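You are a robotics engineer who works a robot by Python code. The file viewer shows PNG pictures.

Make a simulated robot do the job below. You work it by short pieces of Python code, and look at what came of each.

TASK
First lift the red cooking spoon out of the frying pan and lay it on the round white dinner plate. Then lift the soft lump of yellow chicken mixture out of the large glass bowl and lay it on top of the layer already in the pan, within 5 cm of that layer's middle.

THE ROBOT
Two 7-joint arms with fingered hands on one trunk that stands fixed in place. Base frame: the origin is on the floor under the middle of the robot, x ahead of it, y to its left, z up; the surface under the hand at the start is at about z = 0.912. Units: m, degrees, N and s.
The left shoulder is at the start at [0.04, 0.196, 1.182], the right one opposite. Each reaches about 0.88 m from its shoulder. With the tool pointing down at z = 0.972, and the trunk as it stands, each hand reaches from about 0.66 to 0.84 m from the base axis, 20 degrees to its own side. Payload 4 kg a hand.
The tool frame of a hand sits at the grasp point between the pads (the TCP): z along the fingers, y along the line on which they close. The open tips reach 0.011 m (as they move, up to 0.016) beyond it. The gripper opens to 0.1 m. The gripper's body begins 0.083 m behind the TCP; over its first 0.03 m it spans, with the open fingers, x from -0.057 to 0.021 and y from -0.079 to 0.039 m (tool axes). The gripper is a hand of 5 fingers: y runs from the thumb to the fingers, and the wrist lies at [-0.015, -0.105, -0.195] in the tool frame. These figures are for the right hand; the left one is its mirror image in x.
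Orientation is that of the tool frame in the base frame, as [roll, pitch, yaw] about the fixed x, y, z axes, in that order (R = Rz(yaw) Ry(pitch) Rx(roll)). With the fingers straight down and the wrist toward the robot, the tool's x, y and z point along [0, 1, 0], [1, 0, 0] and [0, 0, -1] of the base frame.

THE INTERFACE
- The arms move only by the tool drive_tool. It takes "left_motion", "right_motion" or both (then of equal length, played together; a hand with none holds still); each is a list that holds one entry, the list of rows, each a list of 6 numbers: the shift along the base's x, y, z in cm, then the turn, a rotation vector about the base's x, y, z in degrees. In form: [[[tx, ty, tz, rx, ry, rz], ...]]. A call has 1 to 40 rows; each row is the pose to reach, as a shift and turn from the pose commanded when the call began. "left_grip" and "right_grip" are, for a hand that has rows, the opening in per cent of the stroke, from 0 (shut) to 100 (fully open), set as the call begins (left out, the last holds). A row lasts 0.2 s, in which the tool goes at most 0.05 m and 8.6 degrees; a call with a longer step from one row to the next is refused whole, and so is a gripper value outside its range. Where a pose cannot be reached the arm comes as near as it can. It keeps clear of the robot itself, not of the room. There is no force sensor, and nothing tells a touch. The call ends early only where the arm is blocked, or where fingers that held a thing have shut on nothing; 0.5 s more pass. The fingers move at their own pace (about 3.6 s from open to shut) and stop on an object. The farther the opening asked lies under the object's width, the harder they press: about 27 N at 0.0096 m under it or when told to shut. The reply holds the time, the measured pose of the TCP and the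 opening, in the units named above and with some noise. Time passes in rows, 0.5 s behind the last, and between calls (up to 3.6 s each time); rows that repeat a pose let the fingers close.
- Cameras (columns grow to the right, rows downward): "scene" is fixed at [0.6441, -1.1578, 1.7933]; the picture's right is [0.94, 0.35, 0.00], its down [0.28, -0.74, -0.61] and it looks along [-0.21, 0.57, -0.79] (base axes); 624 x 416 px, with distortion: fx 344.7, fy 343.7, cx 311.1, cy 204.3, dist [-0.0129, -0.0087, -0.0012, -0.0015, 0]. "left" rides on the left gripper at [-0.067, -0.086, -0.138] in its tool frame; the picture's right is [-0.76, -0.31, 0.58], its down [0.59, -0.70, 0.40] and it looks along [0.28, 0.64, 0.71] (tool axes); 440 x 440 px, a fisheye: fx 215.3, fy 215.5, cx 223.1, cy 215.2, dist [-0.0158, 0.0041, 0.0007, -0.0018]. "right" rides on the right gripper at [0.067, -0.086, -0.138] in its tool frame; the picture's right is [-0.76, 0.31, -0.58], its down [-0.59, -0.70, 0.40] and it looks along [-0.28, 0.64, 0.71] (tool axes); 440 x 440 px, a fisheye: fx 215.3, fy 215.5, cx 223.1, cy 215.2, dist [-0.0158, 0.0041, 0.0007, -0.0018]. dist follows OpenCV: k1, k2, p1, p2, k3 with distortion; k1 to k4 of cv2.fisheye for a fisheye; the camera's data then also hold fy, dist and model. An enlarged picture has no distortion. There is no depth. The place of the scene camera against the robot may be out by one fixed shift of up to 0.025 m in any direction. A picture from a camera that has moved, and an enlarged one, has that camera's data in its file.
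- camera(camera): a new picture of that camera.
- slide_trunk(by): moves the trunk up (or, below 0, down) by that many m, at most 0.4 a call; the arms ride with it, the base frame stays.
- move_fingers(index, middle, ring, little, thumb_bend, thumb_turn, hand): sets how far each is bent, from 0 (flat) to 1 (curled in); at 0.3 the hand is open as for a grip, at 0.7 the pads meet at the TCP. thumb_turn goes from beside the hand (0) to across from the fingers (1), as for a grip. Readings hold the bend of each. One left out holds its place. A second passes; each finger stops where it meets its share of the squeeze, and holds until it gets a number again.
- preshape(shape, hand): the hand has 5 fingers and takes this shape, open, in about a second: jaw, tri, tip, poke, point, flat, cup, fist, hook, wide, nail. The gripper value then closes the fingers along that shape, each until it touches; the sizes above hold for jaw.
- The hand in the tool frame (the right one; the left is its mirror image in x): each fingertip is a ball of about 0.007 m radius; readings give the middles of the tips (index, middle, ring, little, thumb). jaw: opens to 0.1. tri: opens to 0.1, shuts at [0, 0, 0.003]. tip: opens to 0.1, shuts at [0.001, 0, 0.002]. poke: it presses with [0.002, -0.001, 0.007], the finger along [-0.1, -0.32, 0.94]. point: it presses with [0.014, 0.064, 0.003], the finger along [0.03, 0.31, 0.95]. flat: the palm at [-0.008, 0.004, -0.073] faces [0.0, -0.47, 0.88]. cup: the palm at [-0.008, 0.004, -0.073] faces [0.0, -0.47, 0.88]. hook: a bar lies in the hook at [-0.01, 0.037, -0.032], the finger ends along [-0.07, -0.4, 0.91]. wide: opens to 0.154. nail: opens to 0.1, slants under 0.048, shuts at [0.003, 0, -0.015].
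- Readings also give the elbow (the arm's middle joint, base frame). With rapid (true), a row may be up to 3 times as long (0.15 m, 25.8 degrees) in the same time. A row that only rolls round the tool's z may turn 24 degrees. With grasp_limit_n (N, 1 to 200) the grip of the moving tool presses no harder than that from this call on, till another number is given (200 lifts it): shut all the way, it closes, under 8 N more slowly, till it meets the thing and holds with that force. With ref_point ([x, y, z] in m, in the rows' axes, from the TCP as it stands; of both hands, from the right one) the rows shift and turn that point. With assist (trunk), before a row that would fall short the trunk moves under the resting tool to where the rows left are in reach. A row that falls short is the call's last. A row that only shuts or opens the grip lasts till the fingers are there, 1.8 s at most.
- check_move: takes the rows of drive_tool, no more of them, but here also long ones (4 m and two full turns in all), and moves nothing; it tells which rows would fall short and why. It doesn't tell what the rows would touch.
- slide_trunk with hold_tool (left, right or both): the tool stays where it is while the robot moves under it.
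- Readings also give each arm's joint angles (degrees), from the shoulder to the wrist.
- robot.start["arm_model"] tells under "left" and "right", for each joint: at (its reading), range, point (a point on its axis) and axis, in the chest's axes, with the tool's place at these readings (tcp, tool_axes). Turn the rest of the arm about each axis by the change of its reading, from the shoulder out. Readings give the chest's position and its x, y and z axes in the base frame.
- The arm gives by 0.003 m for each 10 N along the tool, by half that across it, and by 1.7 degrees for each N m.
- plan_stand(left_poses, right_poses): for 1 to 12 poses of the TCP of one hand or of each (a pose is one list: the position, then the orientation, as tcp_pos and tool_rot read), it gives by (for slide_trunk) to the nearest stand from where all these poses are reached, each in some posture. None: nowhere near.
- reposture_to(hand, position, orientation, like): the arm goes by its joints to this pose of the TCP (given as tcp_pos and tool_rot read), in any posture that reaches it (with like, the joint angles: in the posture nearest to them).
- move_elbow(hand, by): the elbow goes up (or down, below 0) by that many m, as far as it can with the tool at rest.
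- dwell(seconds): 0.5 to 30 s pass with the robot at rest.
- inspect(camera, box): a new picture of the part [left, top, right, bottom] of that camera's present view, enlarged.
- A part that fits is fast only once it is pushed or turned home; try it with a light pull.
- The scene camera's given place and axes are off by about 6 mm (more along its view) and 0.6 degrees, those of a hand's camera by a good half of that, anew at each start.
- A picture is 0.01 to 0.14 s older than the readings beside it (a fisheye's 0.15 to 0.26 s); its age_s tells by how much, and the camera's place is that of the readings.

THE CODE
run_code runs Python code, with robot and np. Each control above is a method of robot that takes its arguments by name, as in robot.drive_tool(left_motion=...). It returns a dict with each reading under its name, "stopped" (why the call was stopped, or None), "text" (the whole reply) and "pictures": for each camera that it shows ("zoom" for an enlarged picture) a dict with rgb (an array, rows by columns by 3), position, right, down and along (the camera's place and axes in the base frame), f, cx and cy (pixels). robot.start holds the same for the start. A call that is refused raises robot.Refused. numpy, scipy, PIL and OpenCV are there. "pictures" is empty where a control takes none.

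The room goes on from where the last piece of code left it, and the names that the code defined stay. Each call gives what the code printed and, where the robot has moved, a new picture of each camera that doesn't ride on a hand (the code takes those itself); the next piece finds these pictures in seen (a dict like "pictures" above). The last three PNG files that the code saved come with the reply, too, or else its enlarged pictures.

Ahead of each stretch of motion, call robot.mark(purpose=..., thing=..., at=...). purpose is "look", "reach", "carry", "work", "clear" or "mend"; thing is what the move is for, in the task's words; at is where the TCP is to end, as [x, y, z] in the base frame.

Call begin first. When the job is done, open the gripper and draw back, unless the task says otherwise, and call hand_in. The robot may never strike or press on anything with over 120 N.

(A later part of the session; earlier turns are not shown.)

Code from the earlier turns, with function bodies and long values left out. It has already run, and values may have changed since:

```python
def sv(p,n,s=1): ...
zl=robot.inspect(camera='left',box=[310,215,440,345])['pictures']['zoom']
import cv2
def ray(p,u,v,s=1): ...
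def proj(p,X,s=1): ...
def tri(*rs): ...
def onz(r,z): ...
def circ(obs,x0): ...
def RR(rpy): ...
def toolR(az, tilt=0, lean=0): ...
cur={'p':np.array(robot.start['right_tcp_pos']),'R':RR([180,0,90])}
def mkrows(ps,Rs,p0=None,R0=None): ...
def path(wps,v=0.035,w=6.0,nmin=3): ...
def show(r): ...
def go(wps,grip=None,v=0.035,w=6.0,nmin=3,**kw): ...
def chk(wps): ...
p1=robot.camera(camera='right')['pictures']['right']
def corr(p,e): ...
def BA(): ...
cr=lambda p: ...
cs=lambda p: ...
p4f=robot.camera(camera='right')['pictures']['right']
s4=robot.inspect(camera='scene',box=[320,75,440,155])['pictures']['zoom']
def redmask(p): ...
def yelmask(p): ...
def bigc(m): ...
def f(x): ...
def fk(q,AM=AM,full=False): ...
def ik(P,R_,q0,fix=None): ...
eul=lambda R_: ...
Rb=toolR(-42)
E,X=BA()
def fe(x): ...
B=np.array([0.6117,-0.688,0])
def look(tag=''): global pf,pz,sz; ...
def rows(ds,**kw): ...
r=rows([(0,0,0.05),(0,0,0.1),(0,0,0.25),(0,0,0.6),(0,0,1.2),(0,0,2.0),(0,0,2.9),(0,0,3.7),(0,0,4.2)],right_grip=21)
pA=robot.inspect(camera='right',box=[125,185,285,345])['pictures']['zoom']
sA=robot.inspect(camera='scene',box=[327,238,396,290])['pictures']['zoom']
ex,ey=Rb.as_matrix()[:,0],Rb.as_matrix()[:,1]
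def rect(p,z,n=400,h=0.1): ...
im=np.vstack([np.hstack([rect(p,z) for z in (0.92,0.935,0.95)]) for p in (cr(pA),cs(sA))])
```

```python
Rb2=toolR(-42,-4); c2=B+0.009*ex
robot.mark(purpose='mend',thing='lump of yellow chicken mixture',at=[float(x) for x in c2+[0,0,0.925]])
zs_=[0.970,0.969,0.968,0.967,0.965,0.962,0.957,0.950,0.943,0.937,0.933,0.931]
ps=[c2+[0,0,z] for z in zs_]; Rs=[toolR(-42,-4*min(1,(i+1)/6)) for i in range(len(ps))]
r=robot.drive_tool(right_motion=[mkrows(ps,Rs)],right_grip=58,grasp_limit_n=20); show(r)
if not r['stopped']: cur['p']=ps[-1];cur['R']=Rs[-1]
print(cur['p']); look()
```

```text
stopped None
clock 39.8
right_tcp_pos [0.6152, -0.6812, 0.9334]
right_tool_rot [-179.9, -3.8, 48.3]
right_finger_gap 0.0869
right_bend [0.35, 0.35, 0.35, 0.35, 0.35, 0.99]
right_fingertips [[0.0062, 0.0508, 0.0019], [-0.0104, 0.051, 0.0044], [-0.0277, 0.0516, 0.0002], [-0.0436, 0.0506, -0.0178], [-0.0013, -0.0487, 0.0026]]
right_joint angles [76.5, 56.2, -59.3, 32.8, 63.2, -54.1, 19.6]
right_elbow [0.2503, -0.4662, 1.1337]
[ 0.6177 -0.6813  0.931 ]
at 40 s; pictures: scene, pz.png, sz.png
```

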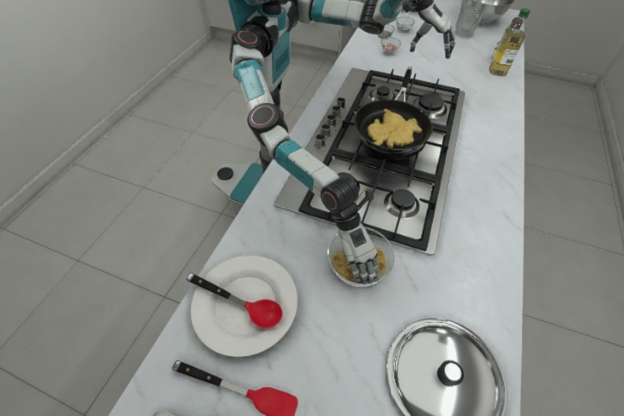

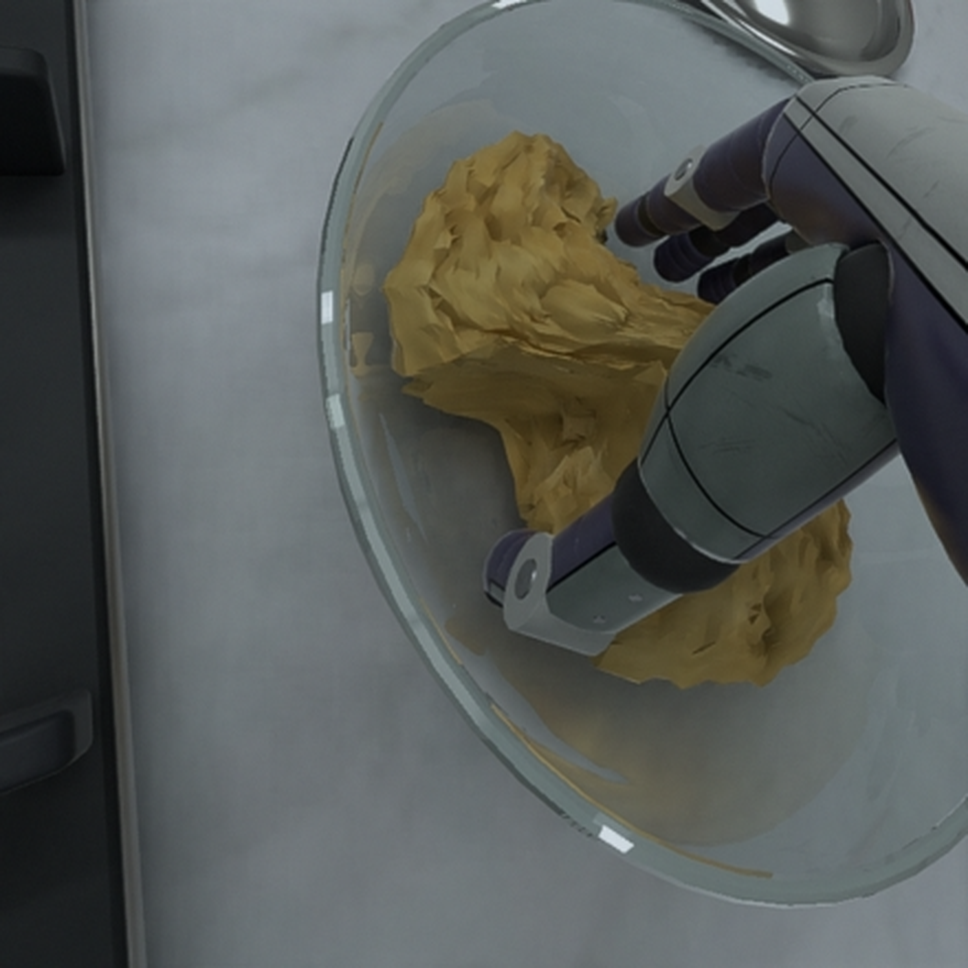

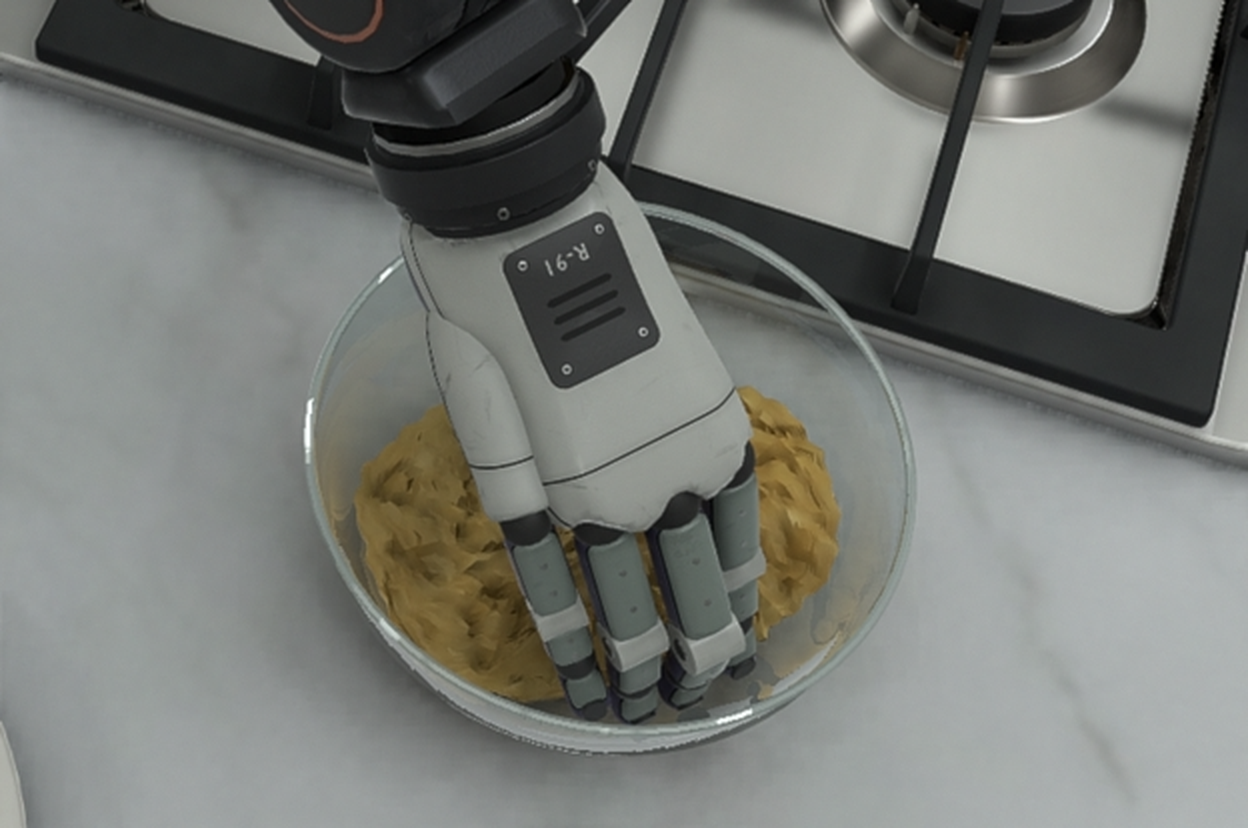

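```python
dz=[-0.35,-0.6,-0.75,-0.8,-0.8,-0.8,-0.8,-0.8]
ds=[tuple(-0.6*(i+1)/len(dz)*ex+[0,0,z]) for i,z in enumerate(dz)]
r=rows(ds,right_grip=12)
look()
```

```text
stopped None
clock 41.9
right_tcp_pos [0.6145, -0.6869, 0.9252]
right_tool_rot [179.7, -3.7, 48.2]
right_finger_gap 0.0193
right_bend [0.69, 0.68, 0.66, 0.66, 0.61, 1.0]
right_fingertips [[0.0052, 0.01, 0.0026], [-0.0111, 0.0109, 0.0019], [-0.028, 0.0121, 0.0016], [-0.0434, 0.0127, -0.0113], [0.0025, -0.0143, 0.001]]
right_joint angles [75.6, 56.2, -58.8, 32.0, 63.7, -52.9, 18.7]
right_elbow [0.244, -0.4699, 1.1312]
cmd [ 0.6137 -0.6858  0.923 ]
at 42 s; pictures: scene, pz.png, sz.png
```

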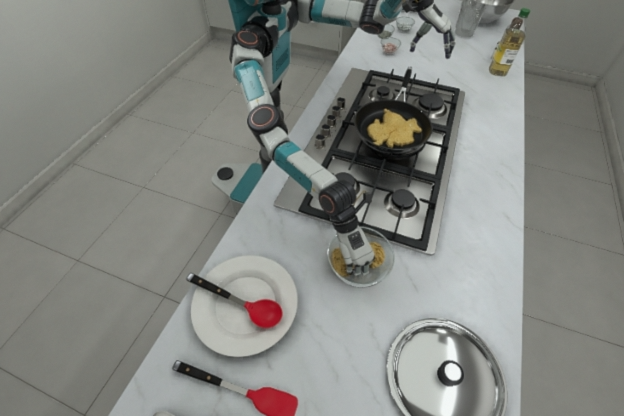

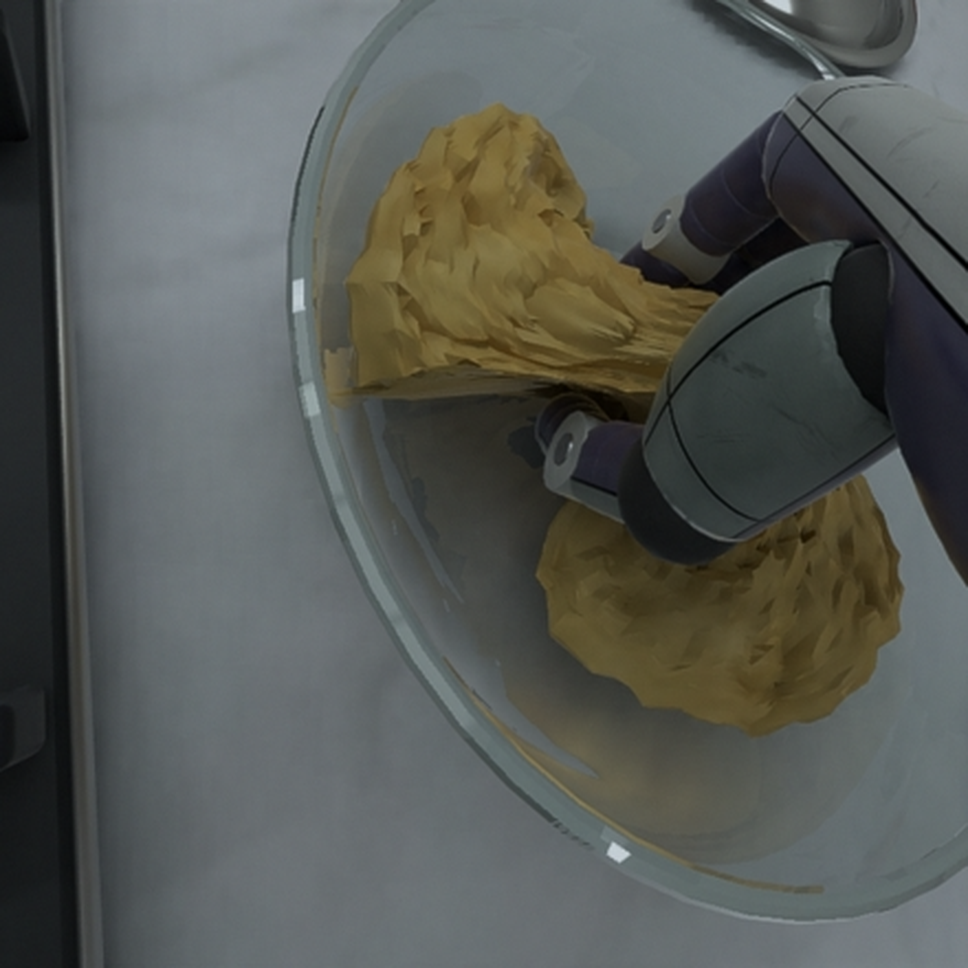

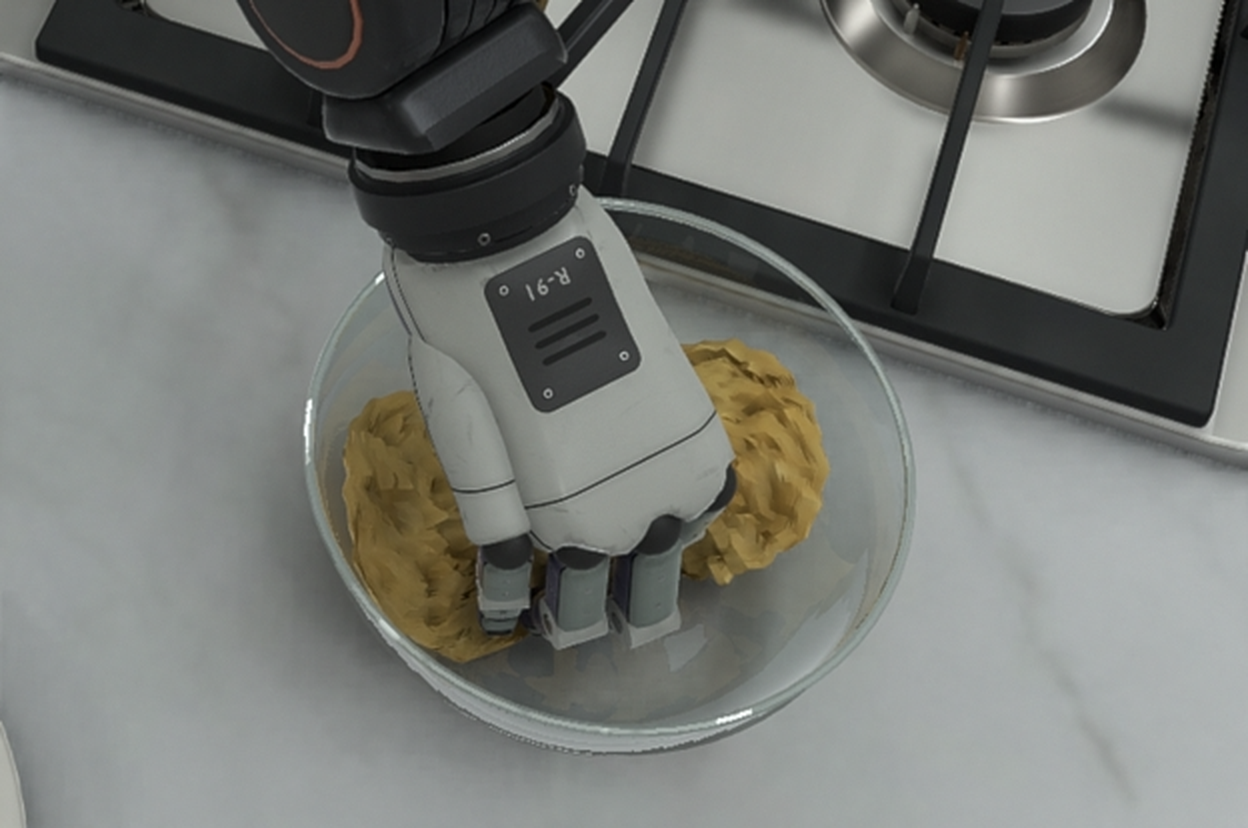

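```python
robot.mark(purpose='carry',thing='lump of yellow chicken mixture',at=[0.577,-0.142,1.0])
r=rows([(0,0,z) for z in (0.1,0.2,0.3,0.6,1.2,2.0,2.9,3.8,4.6,5.2,5.5)],right_grip=0,grasp_limit_n=12)
look()
```

```text
stopped None
clock 45.0
right_tcp_pos [0.6137, -0.6861, 0.9792]
right_tool_rot [179.9, -3.7, 48.1]
right_finger_gap 0.0036
right_bend [0.71, 0.71, 0.71, 0.72, 0.65, 1.0]
right_fingertips [[0.0055, 0.0061, 0.0017], [-0.0103, 0.0045, 0.0043], [-0.0276, 0.0036, 0.0015], [-0.0432, 0.002, -0.0137], [0.0025, -0.0139, 0.0024]]
right_joint angles [80.7, 57.7, -58.1, 34.9, 61.2, -59.2, 19.0]
right_elbow [0.2434, -0.4732, 1.1529]
cmd [ 0.6137 -0.6858  0.978 ]
at 45 s; pictures: scene, pz.png, sz.png
```

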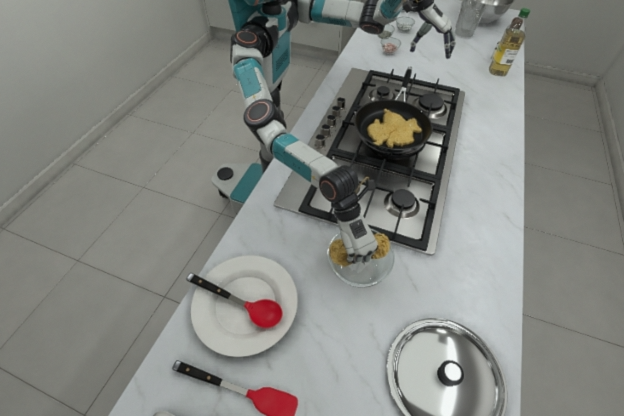

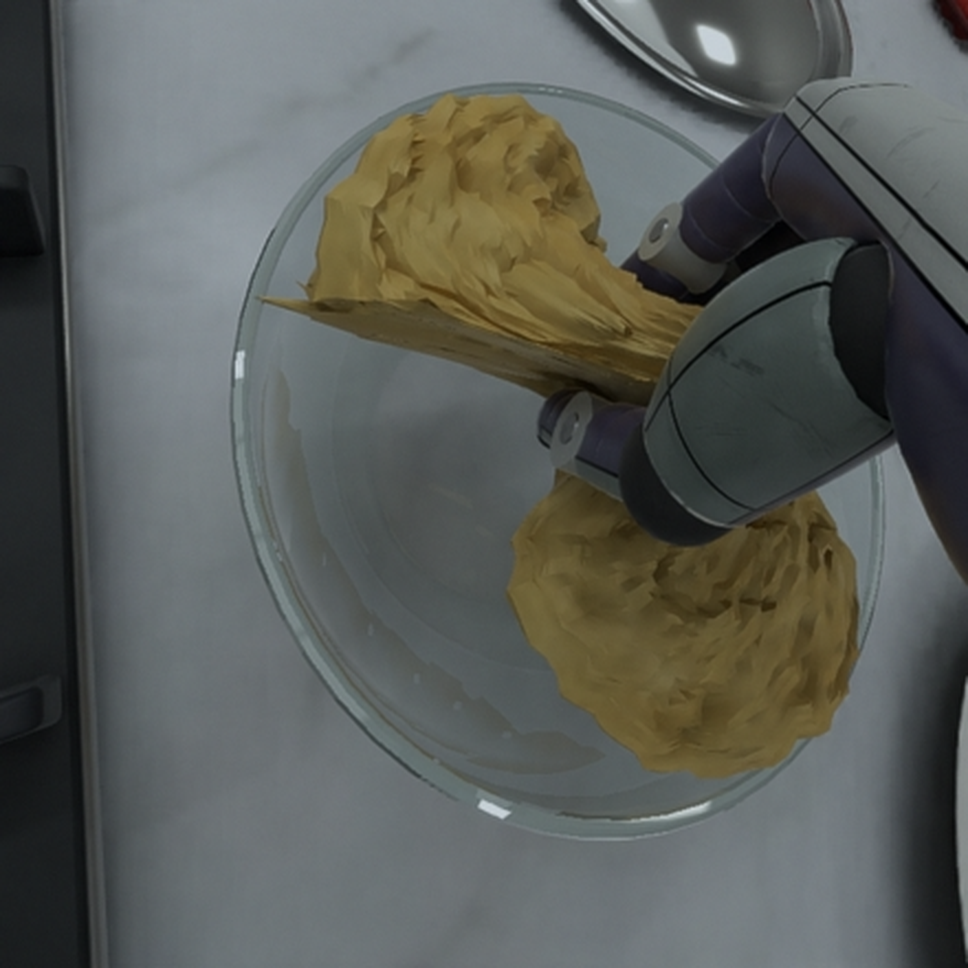

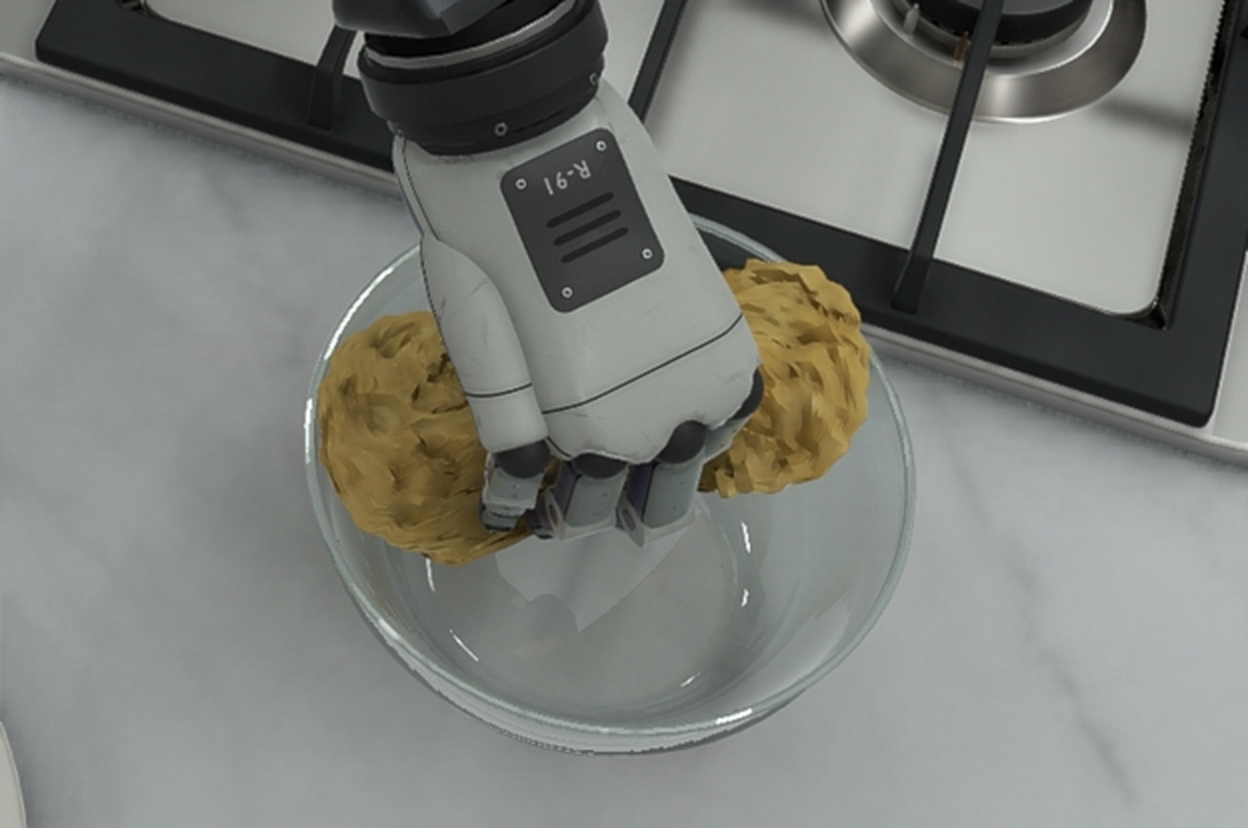

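```python
old=yelmask(pz); look(); print('mask change',(old!=yelmask(pz)).sum(),old.sum())
Rpan=toolR(3,-2); TP=np.array([0.578,-0.150,0.0])+Rpan.apply([0.009,0.006,0])*[1,1,0]
WP=[(np.array([0.611,-0.683,1.02]),toolR(-41,-4)),(np.array([0.605,-0.62,1.055]),toolR(-35,-4)),(np.array([0.59,-0.28,1.062]),toolR(-6,-2)),(TP+[0,0,1.035],Rpan)]
ps,Rs=path(WP,v=0.03); print(len(ps),TP)
print(robot.check_move(right_motion=[mkrows(ps+[TP+[0,0,0.99]],Rs+[Rpan])])['text'])
q=np.array(r['right_joint angles'])
for p_,R_ in zip(ps+[TP+[0,0,0.99]],Rs+[Rpan]): q,e=ik(p_,R_,q)
print(np.round(q),fk(q,full=True)[2][3])
```

```text
mask change 120 29837
22 [ 0.5835 -0.1407  0.    ]
every row is in reach
right fingertips at the last pose, as now bent (base frame): [[0.589, -0.134, 0.988], [0.589, -0.151, 0.986], [0.589, -0.168, 0.987], [0.588, -0.184, 1.001], [0.569, -0.139, 0.987]]
[ 77.  45. -67. 107.  52. -80.  56.] [ 0.2947 -0.4178  1.116 ]
at 45 s; pictures: scene, pz.png, sz.png
```

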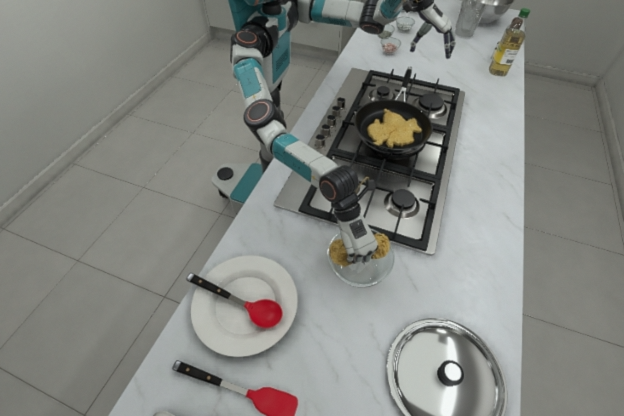

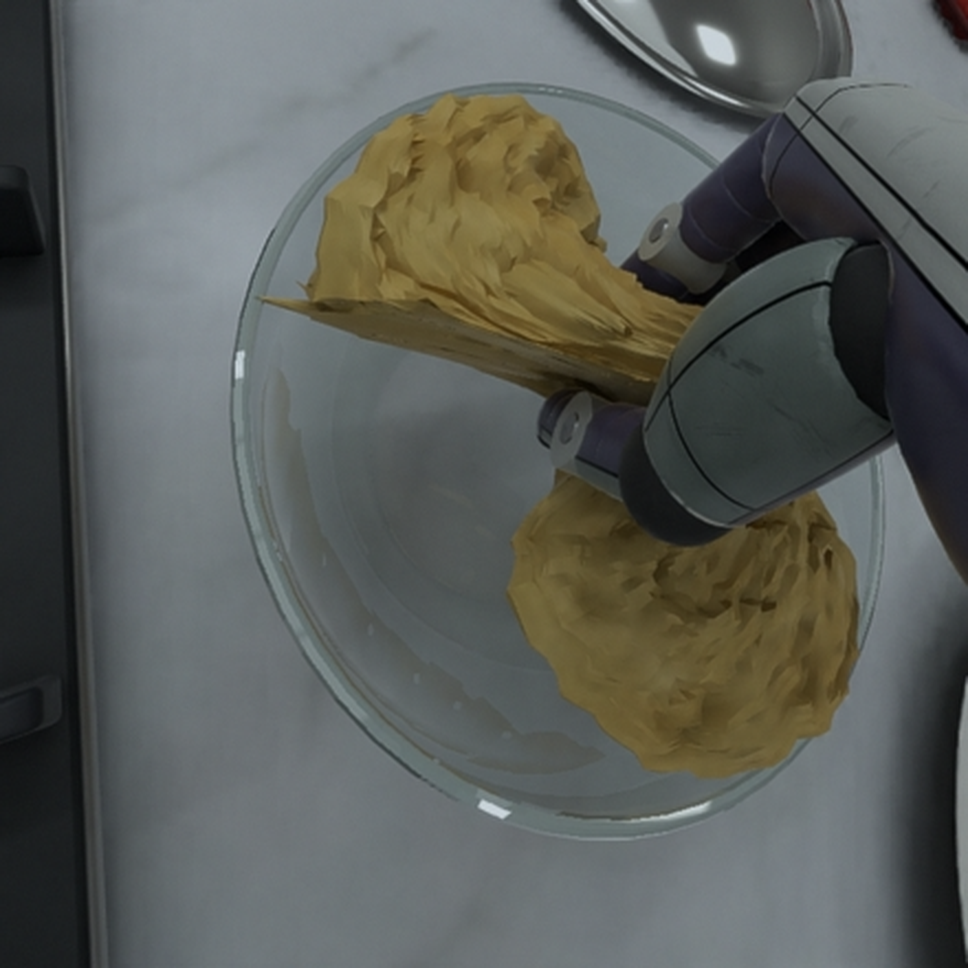

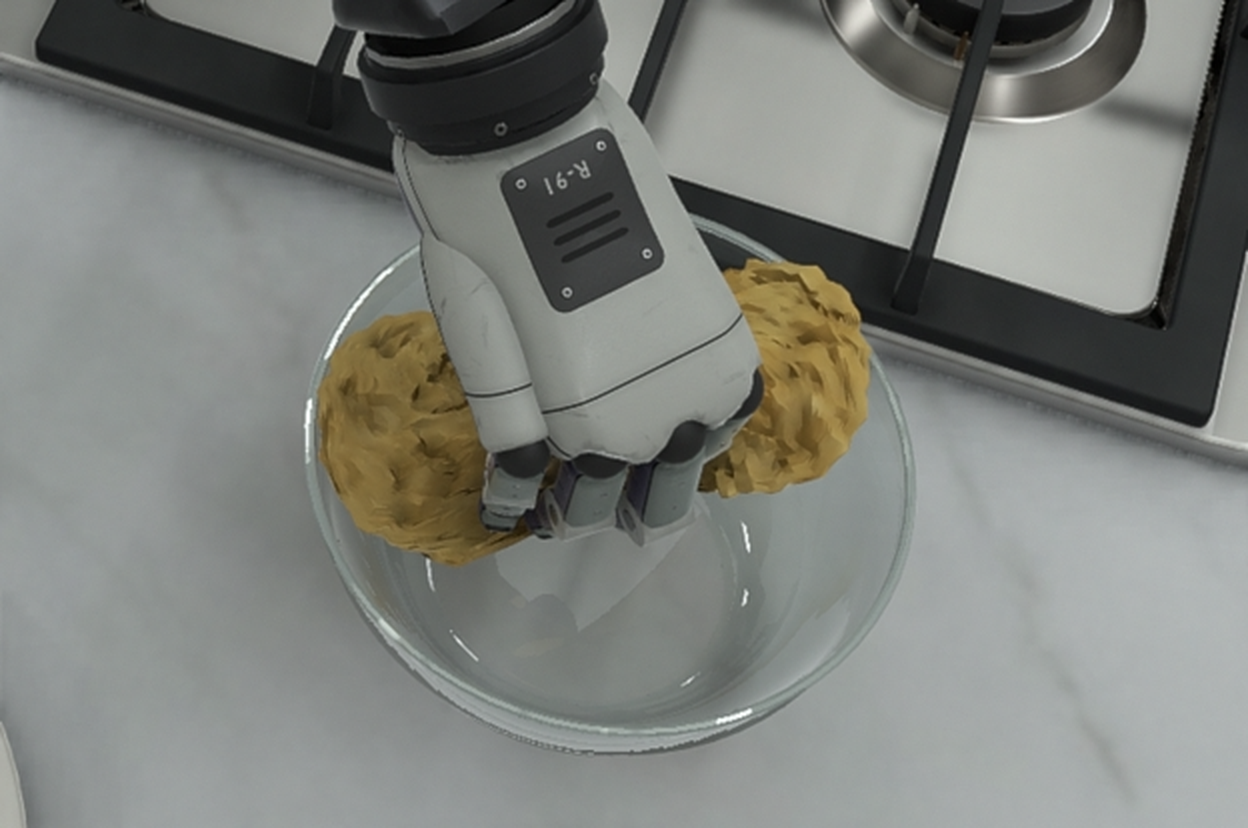

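```python
robot.mark(purpose='carry',thing='lump of yellow chicken mixture',at=[float(x) for x in TP+[0,0,0.99]])
WP[0]=(np.array([0.6135,-0.683,1.02]),toolR(-41,-4))
r=go(WP,v=0.028)
def look2():
    global pf,pz,sz,lz
    pf=robot.camera(camera='right')['pictures']['right']; sv(pf,'pf.png',2.2)
    sz=robot.inspect(camera='scene',box=[340,85,450,165])['pictures']['zoom']; sv(sz,'sz.png',2)
    lz=robot.inspect(camera='left',box=[295,190,435,350])['pictures']['zoom']; sv(lz,'lz.png',2)
look2()
```

```text
stopped None
clock 50.2
right_tcp_pos [0.5826, -0.1383, 1.0355]
right_tool_rot [180.0, -1.8, 93.0]
right_finger_gap 0.0035
right_bend [0.71, 0.71, 0.71, 0.72, 0.65, 1.0]
right_fingertips [[0.0054, 0.0055, 0.0014], [-0.0103, 0.0045, 0.0043], [-0.0282, 0.0027, 0.0008], [-0.0432, 0.002, -0.0137], [0.0025, -0.0139, 0.0024]]
right_joint angles [82.9, 44.4, -67.3, 107.2, 56.9, -84.1, 55.4]
right_elbow [0.3029, -0.4185, 1.1408]
at 50 s; pictures: scene, pf.png, sz.png, lz.png
```

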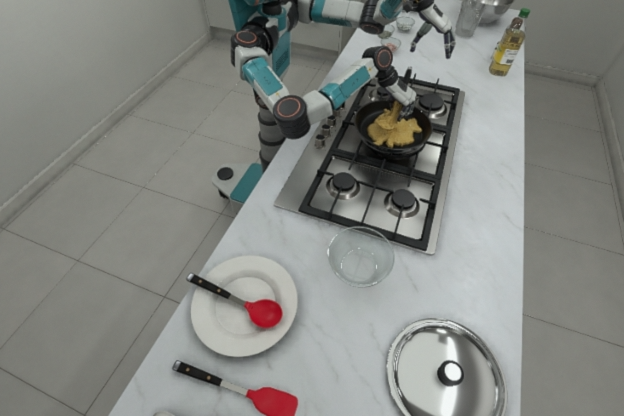

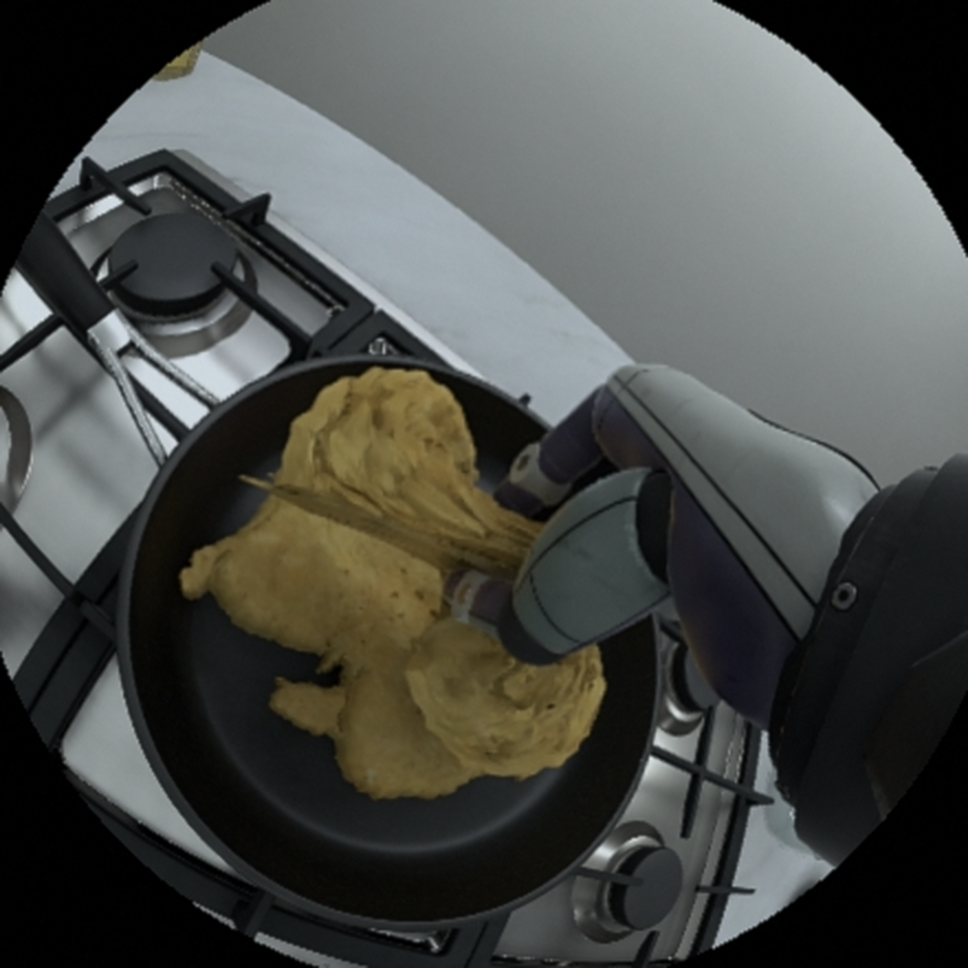

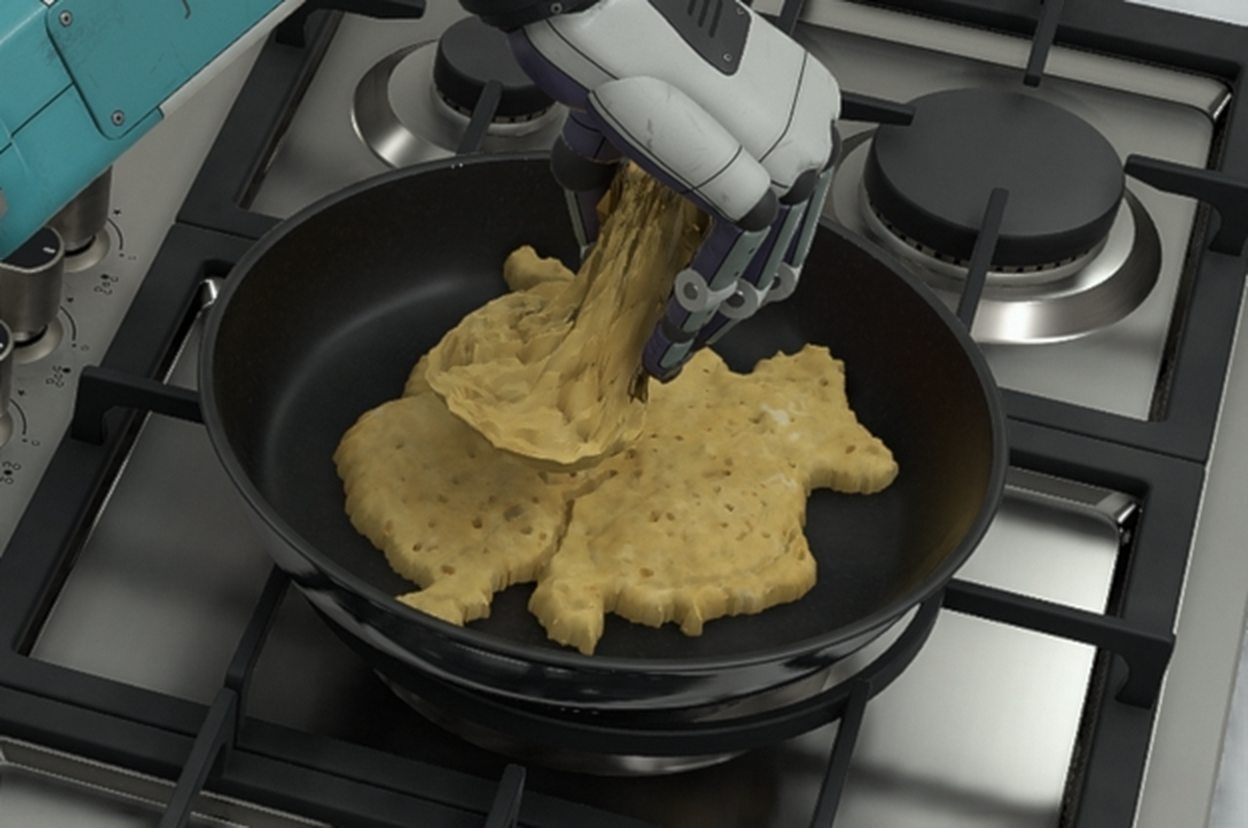

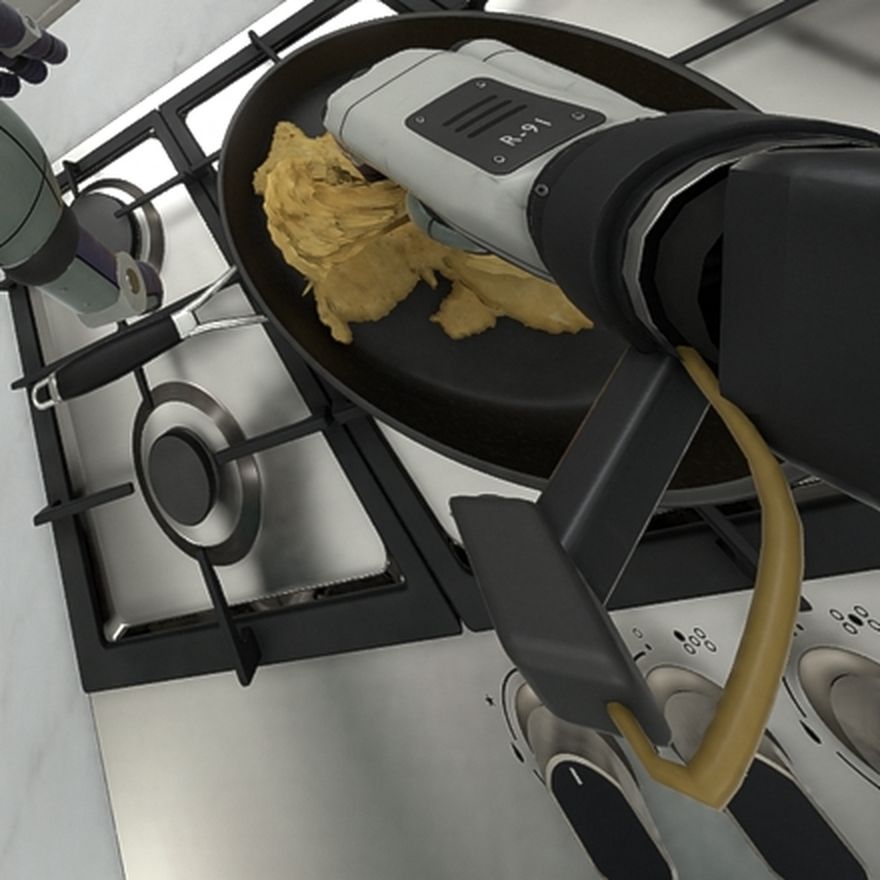

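```python
def top(p,z,C=(0.575,-0.15),n=480,h=0.12,grid=True,gain=1.3):
    g=np.linspace(-h,h,n);A_,B_=np.meshgrid(g,-g)
    W=np.stack([C[0]+A_.ravel(),C[1]+B_.ravel(),np.full(n*n,z)],1)
    uv=proj(p,W).reshape(n,n,2).astype('float32')
    im=cv2.remap(np.array(p['rgb']).astype('uint8'),uv[...,0],uv[...,1],cv2.INTER_CUBIC)
    im=np.clip(im*gain,0,255).astype('uint8')
    if grid:
        for a in range(0,n,n//12):
            for b in range(0,n,n//12): cv2.circle(im,(a,b),1 if (a,b)!=(n//2,n//2) else 4,(255,0,0),-1)
    return im
cl=lambda p:corr(p,E['l'])
im=np.vstack([np.hstack([top(cs(s4),0.972),top(cr(p4f),0.972),top(cl(zl),0.972)]),np.hstack([top(cs(sz),1.04),top(cr(pf),1.04),top(cl(lz),1.04)])]); sv({'rgb':im},'top.png')
def hp(im):
    g=im.astype('float32').mean(2); return cv2.GaussianBlur(g,(0,0),1.2)-cv2.GaussianBlur(g,(0,0),6)
for C,pa in [((0.575,-0.145),cr(pf)),((0.565,-0.16),cr(p4f)),((0.56,-0.195),cr(p4f)),((0.615,-0.18),cr(p1)),((0.62,-0.135),cr(p1)),((0.55,-0.10),cr(pf))]:
    sc=[(round(float(np.corrcoef(hp(top(cs(s4),z,C,80,0.018,False)).ravel(),hp(top(pa,z,C,80,0.018,False)).ravel())[0,1]),2),round(z,3)) for z in np.arange(0.955,0.995,0.001)]
    print(C,sorted(sc)[-2:])
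```

```text
(0.575, -0.145) [(0.32, np.float64(0.972)), (0.41, np.float64(0.971))]
(0.565, -0.16) [(0.44, np.float64(0.974)), (0.57, np.float64(0.975))]
(0.56, -0.195) [(0.45, np.float64(0.975)), (0.52, np.float64(0.974))]
(0.615, -0.18) [(0.14, np.float64(0.977)), (0.16, np.float64(0.978))]
(0.62, -0.135) [(0.19, np.float64(0.982)), (0.23, np.float64(0.977))]
(0.55, -0.1) [(0.37, np.float64(0.97)), (0.38, np.float64(0.969))]
at 50 s; pictures: top.png
```

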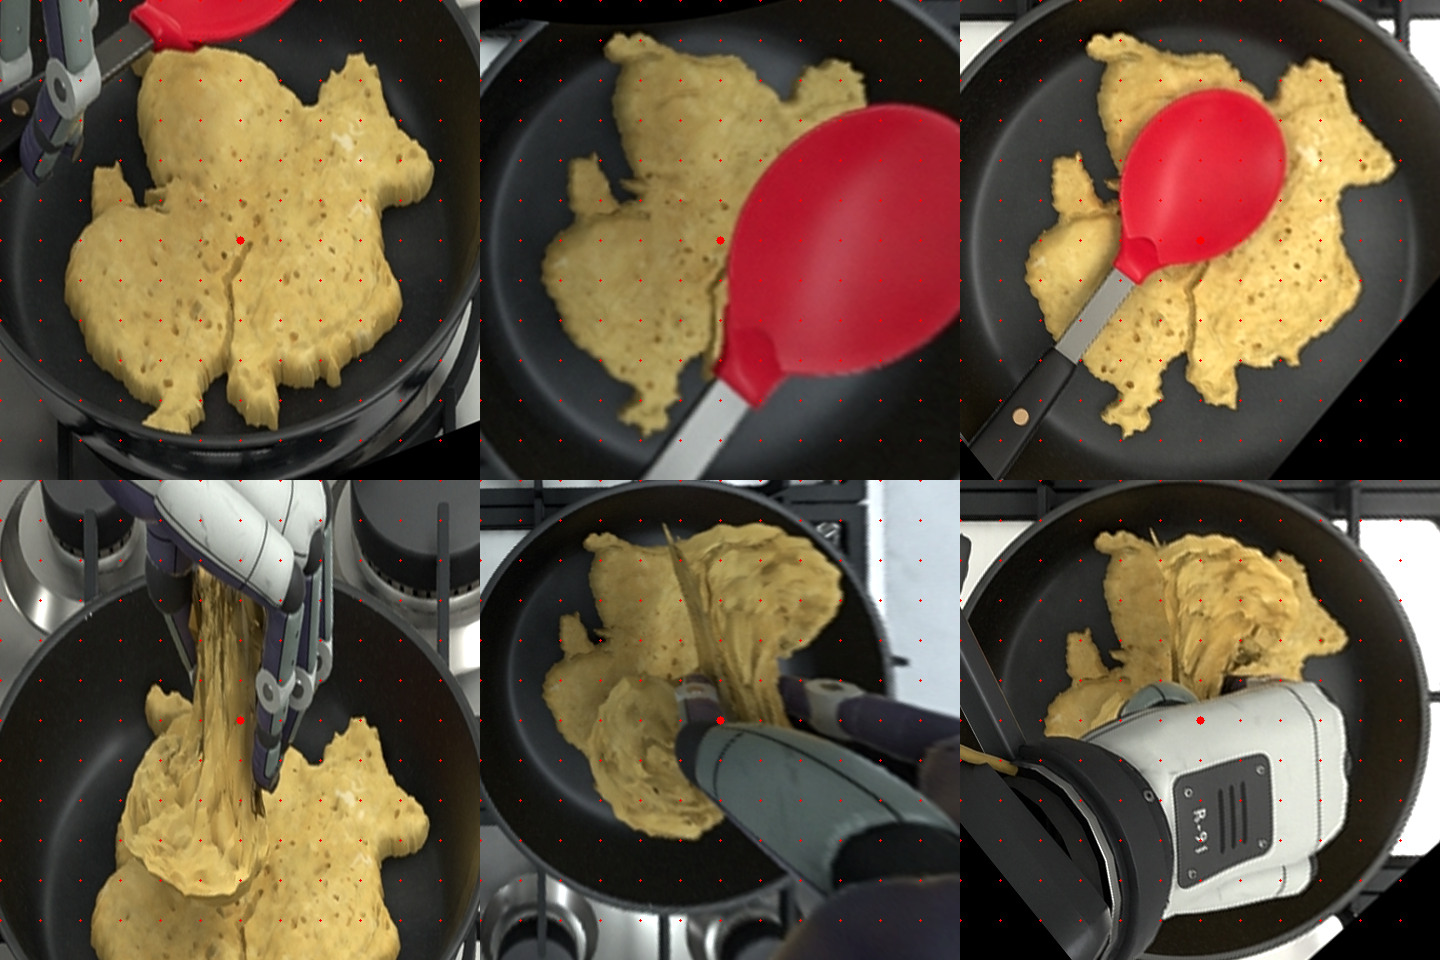

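```python
TP=np.array([0.585,-0.151,0.988]); Rpan=toolR(-3,-3)
robot.mark(purpose='carry',thing='lump of yellow chicken mixture',at=[float(x) for x in TP])
r=go([(TP+[0,0.001,0.015],Rpan),(TP,Rpan)],v=0.014)
robot.mark(purpose='clear',thing='lump of yellow chicken mixture',at=[0.56,-0.2,1.1])
r=rows([(0,0,0)],right_grip=52)
look2()
```

```text
stopped None
clock 51.9
right_tcp_pos [0.5853, -0.1501, 0.9918]
right_tool_rot [-179.8, -2.8, 87.0]
right_finger_gap 0.0036
right_bend [0.71, 0.71, 0.71, 0.72, 0.65, 1.0]
right_fingertips [[0.0059, 0.006, 0.0021], [-0.0109, 0.0036, 0.0037], [-0.0281, 0.0016, 0.0014], [-0.0432, 0.002, -0.0137], [0.0025, -0.0139, 0.0024]]
right_joint angles [77.9, 45.5, -68.6, 107.7, 51.1, -82.4, 61.8]
right_elbow [0.2937, -0.4203, 1.1201]
stopped None
clock 53.2
right_tcp_pos [0.5852, -0.1513, 0.9884]
right_tool_rot [179.9, -3.1, 87.0]
right_finger_gap 0.082
right_bend [0.38, 0.38, 0.38, 0.38, 0.35, 0.99]
right_fingertips [[0.0053, 0.047, 0.0032], [-0.0106, 0.0473, 0.0037], [-0.0278, 0.0484, -0.0002], [-0.0439, 0.0466, -0.017], [0.0, -0.0497, 0.0029]]
right_joint angles [77.5, 45.8, -68.7, 108.1, 50.5, -82.0, 62.2]
right_elbow [0.2933, -0.4227, 1.1187]
cmd [ 0.585 -0.151  0.988]
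at 53 s; pictures: scene, pf.png, sz.png, lz.png
```

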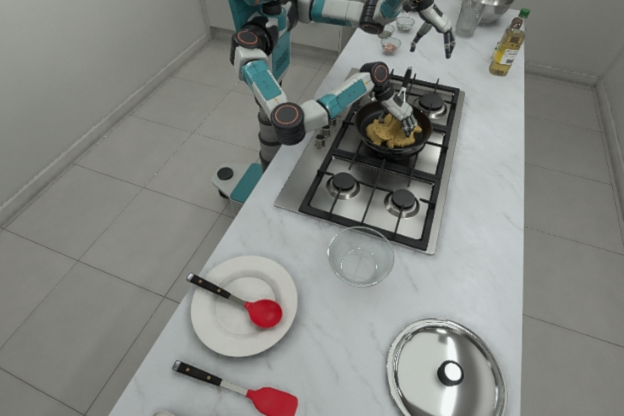

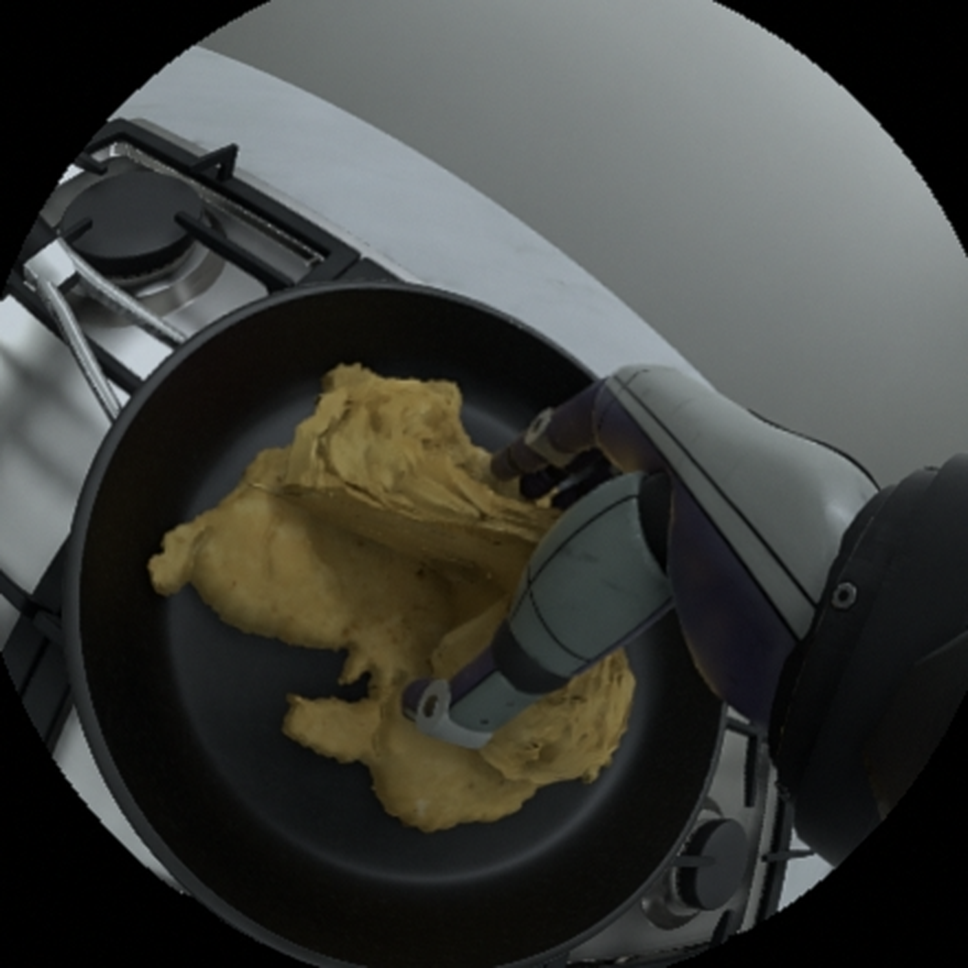

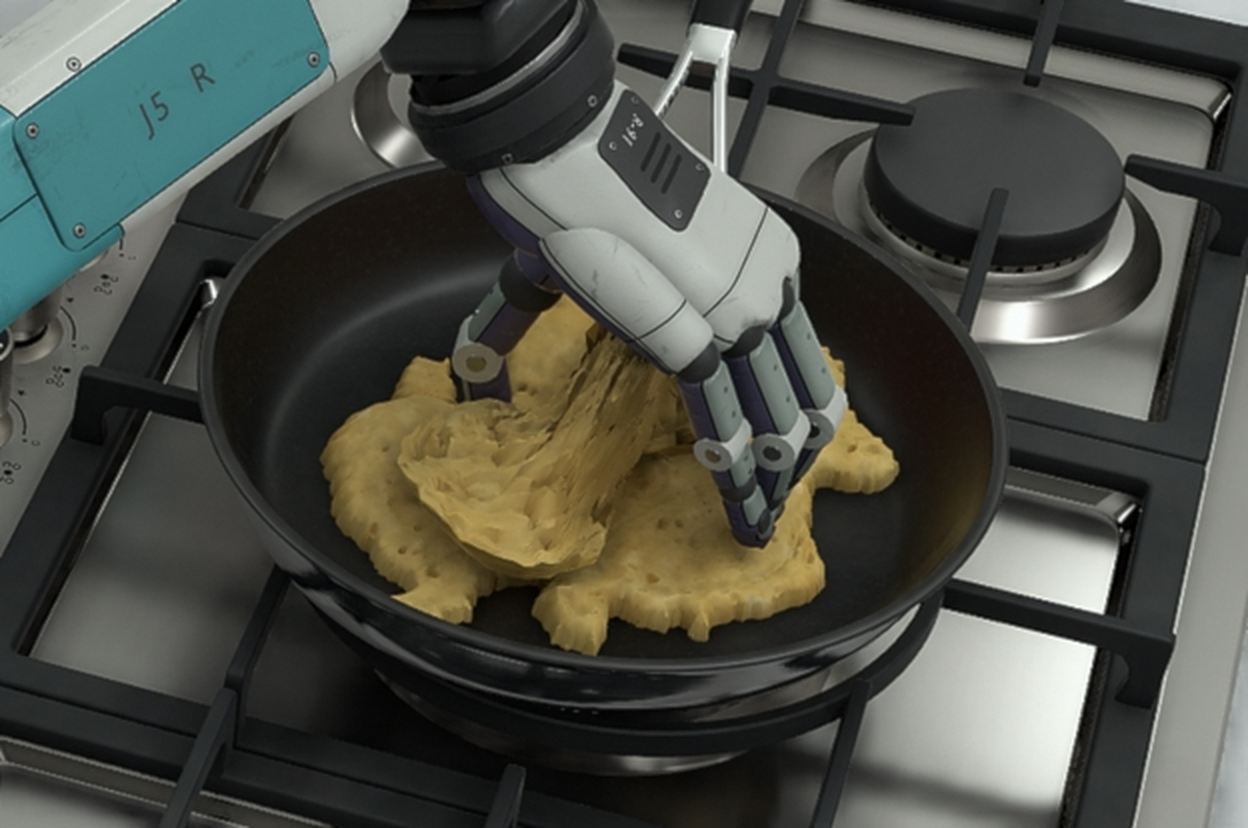

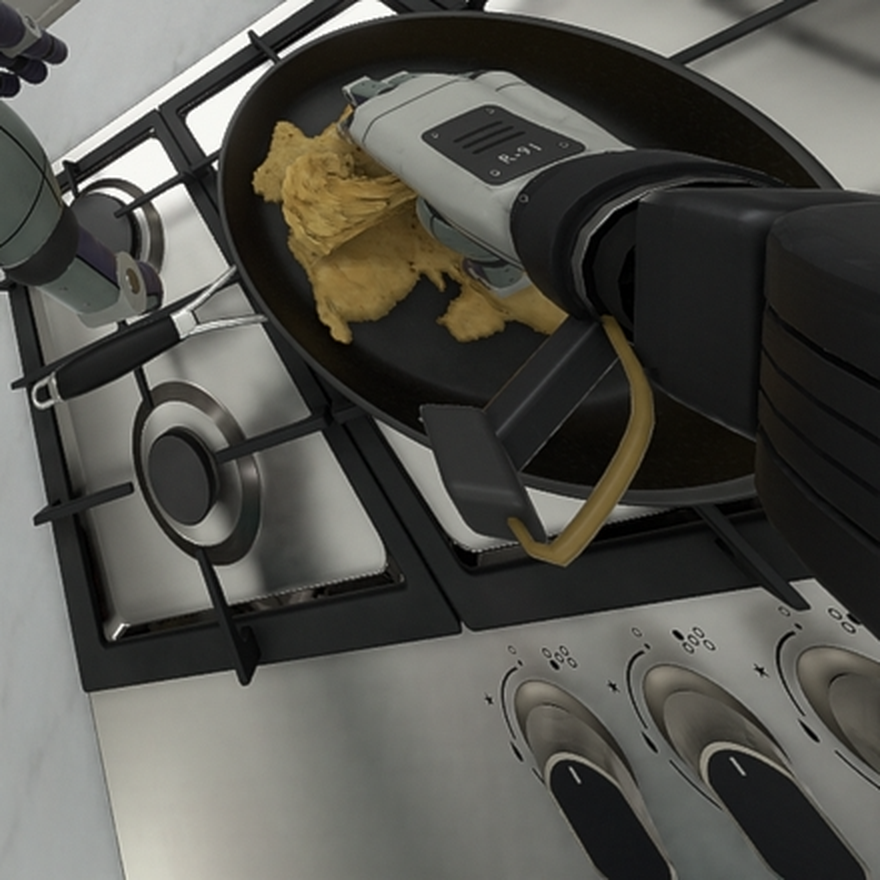

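```python
END=np.array([0.49,-0.33,1.15])
robot.mark(purpose='clear',thing='lump of yellow chicken mixture',at=[float(x) for x in END])
r=go([(TP+[0,0.004,0.03],Rpan),(TP+[-0.003,-0.002,0.072],Rpan),(END,toolR(0,0))],v=0.03)
pf=robot.camera(camera='right')['pictures']['right']
sz=robot.inspect(camera='scene',box=[340,85,450,165])['pictures']['zoom']; sv(sz,'sz.png',2)
lz=robot.inspect(camera='left',box=[310,215,440,345])['pictures']['zoom']
rz=robot.inspect(camera='right',box=[5,110,170,280])['pictures']['zoom']
sp=robot.inspect(camera='scene',box=[170,210,410,370])['pictures']['zoom']; sv(sp,'sp.png',2)
sv({'rgb':np.hstack([top(cs(sz),0.99),top(cr(rz),0.99),top(cl(lz),0.99)])},'top.png')
```

```text
stopped None
clock 56.0
right_tcp_pos [0.4904, -0.3294, 1.1498]
right_tool_rot [180.0, 0.1, 89.8]
right_finger_gap 0.08
right_bend [0.38, 0.38, 0.38, 0.38, 0.38, 0.99]
right_fingertips [[0.0053, 0.047, 0.0032], [-0.0106, 0.0473, 0.0037], [-0.0278, 0.0484, -0.0002], [-0.0439, 0.0466, -0.017], [0.0, -0.0477, 0.0032]]
right_joint angles [88.6, 72.7, -54.4, 114.8, 77.1, -90.2, 38.4]
right_elbow [0.1649, -0.5134, 1.1885]
at 56 s; pictures: scene, sz.png, sp.png, top.png
```

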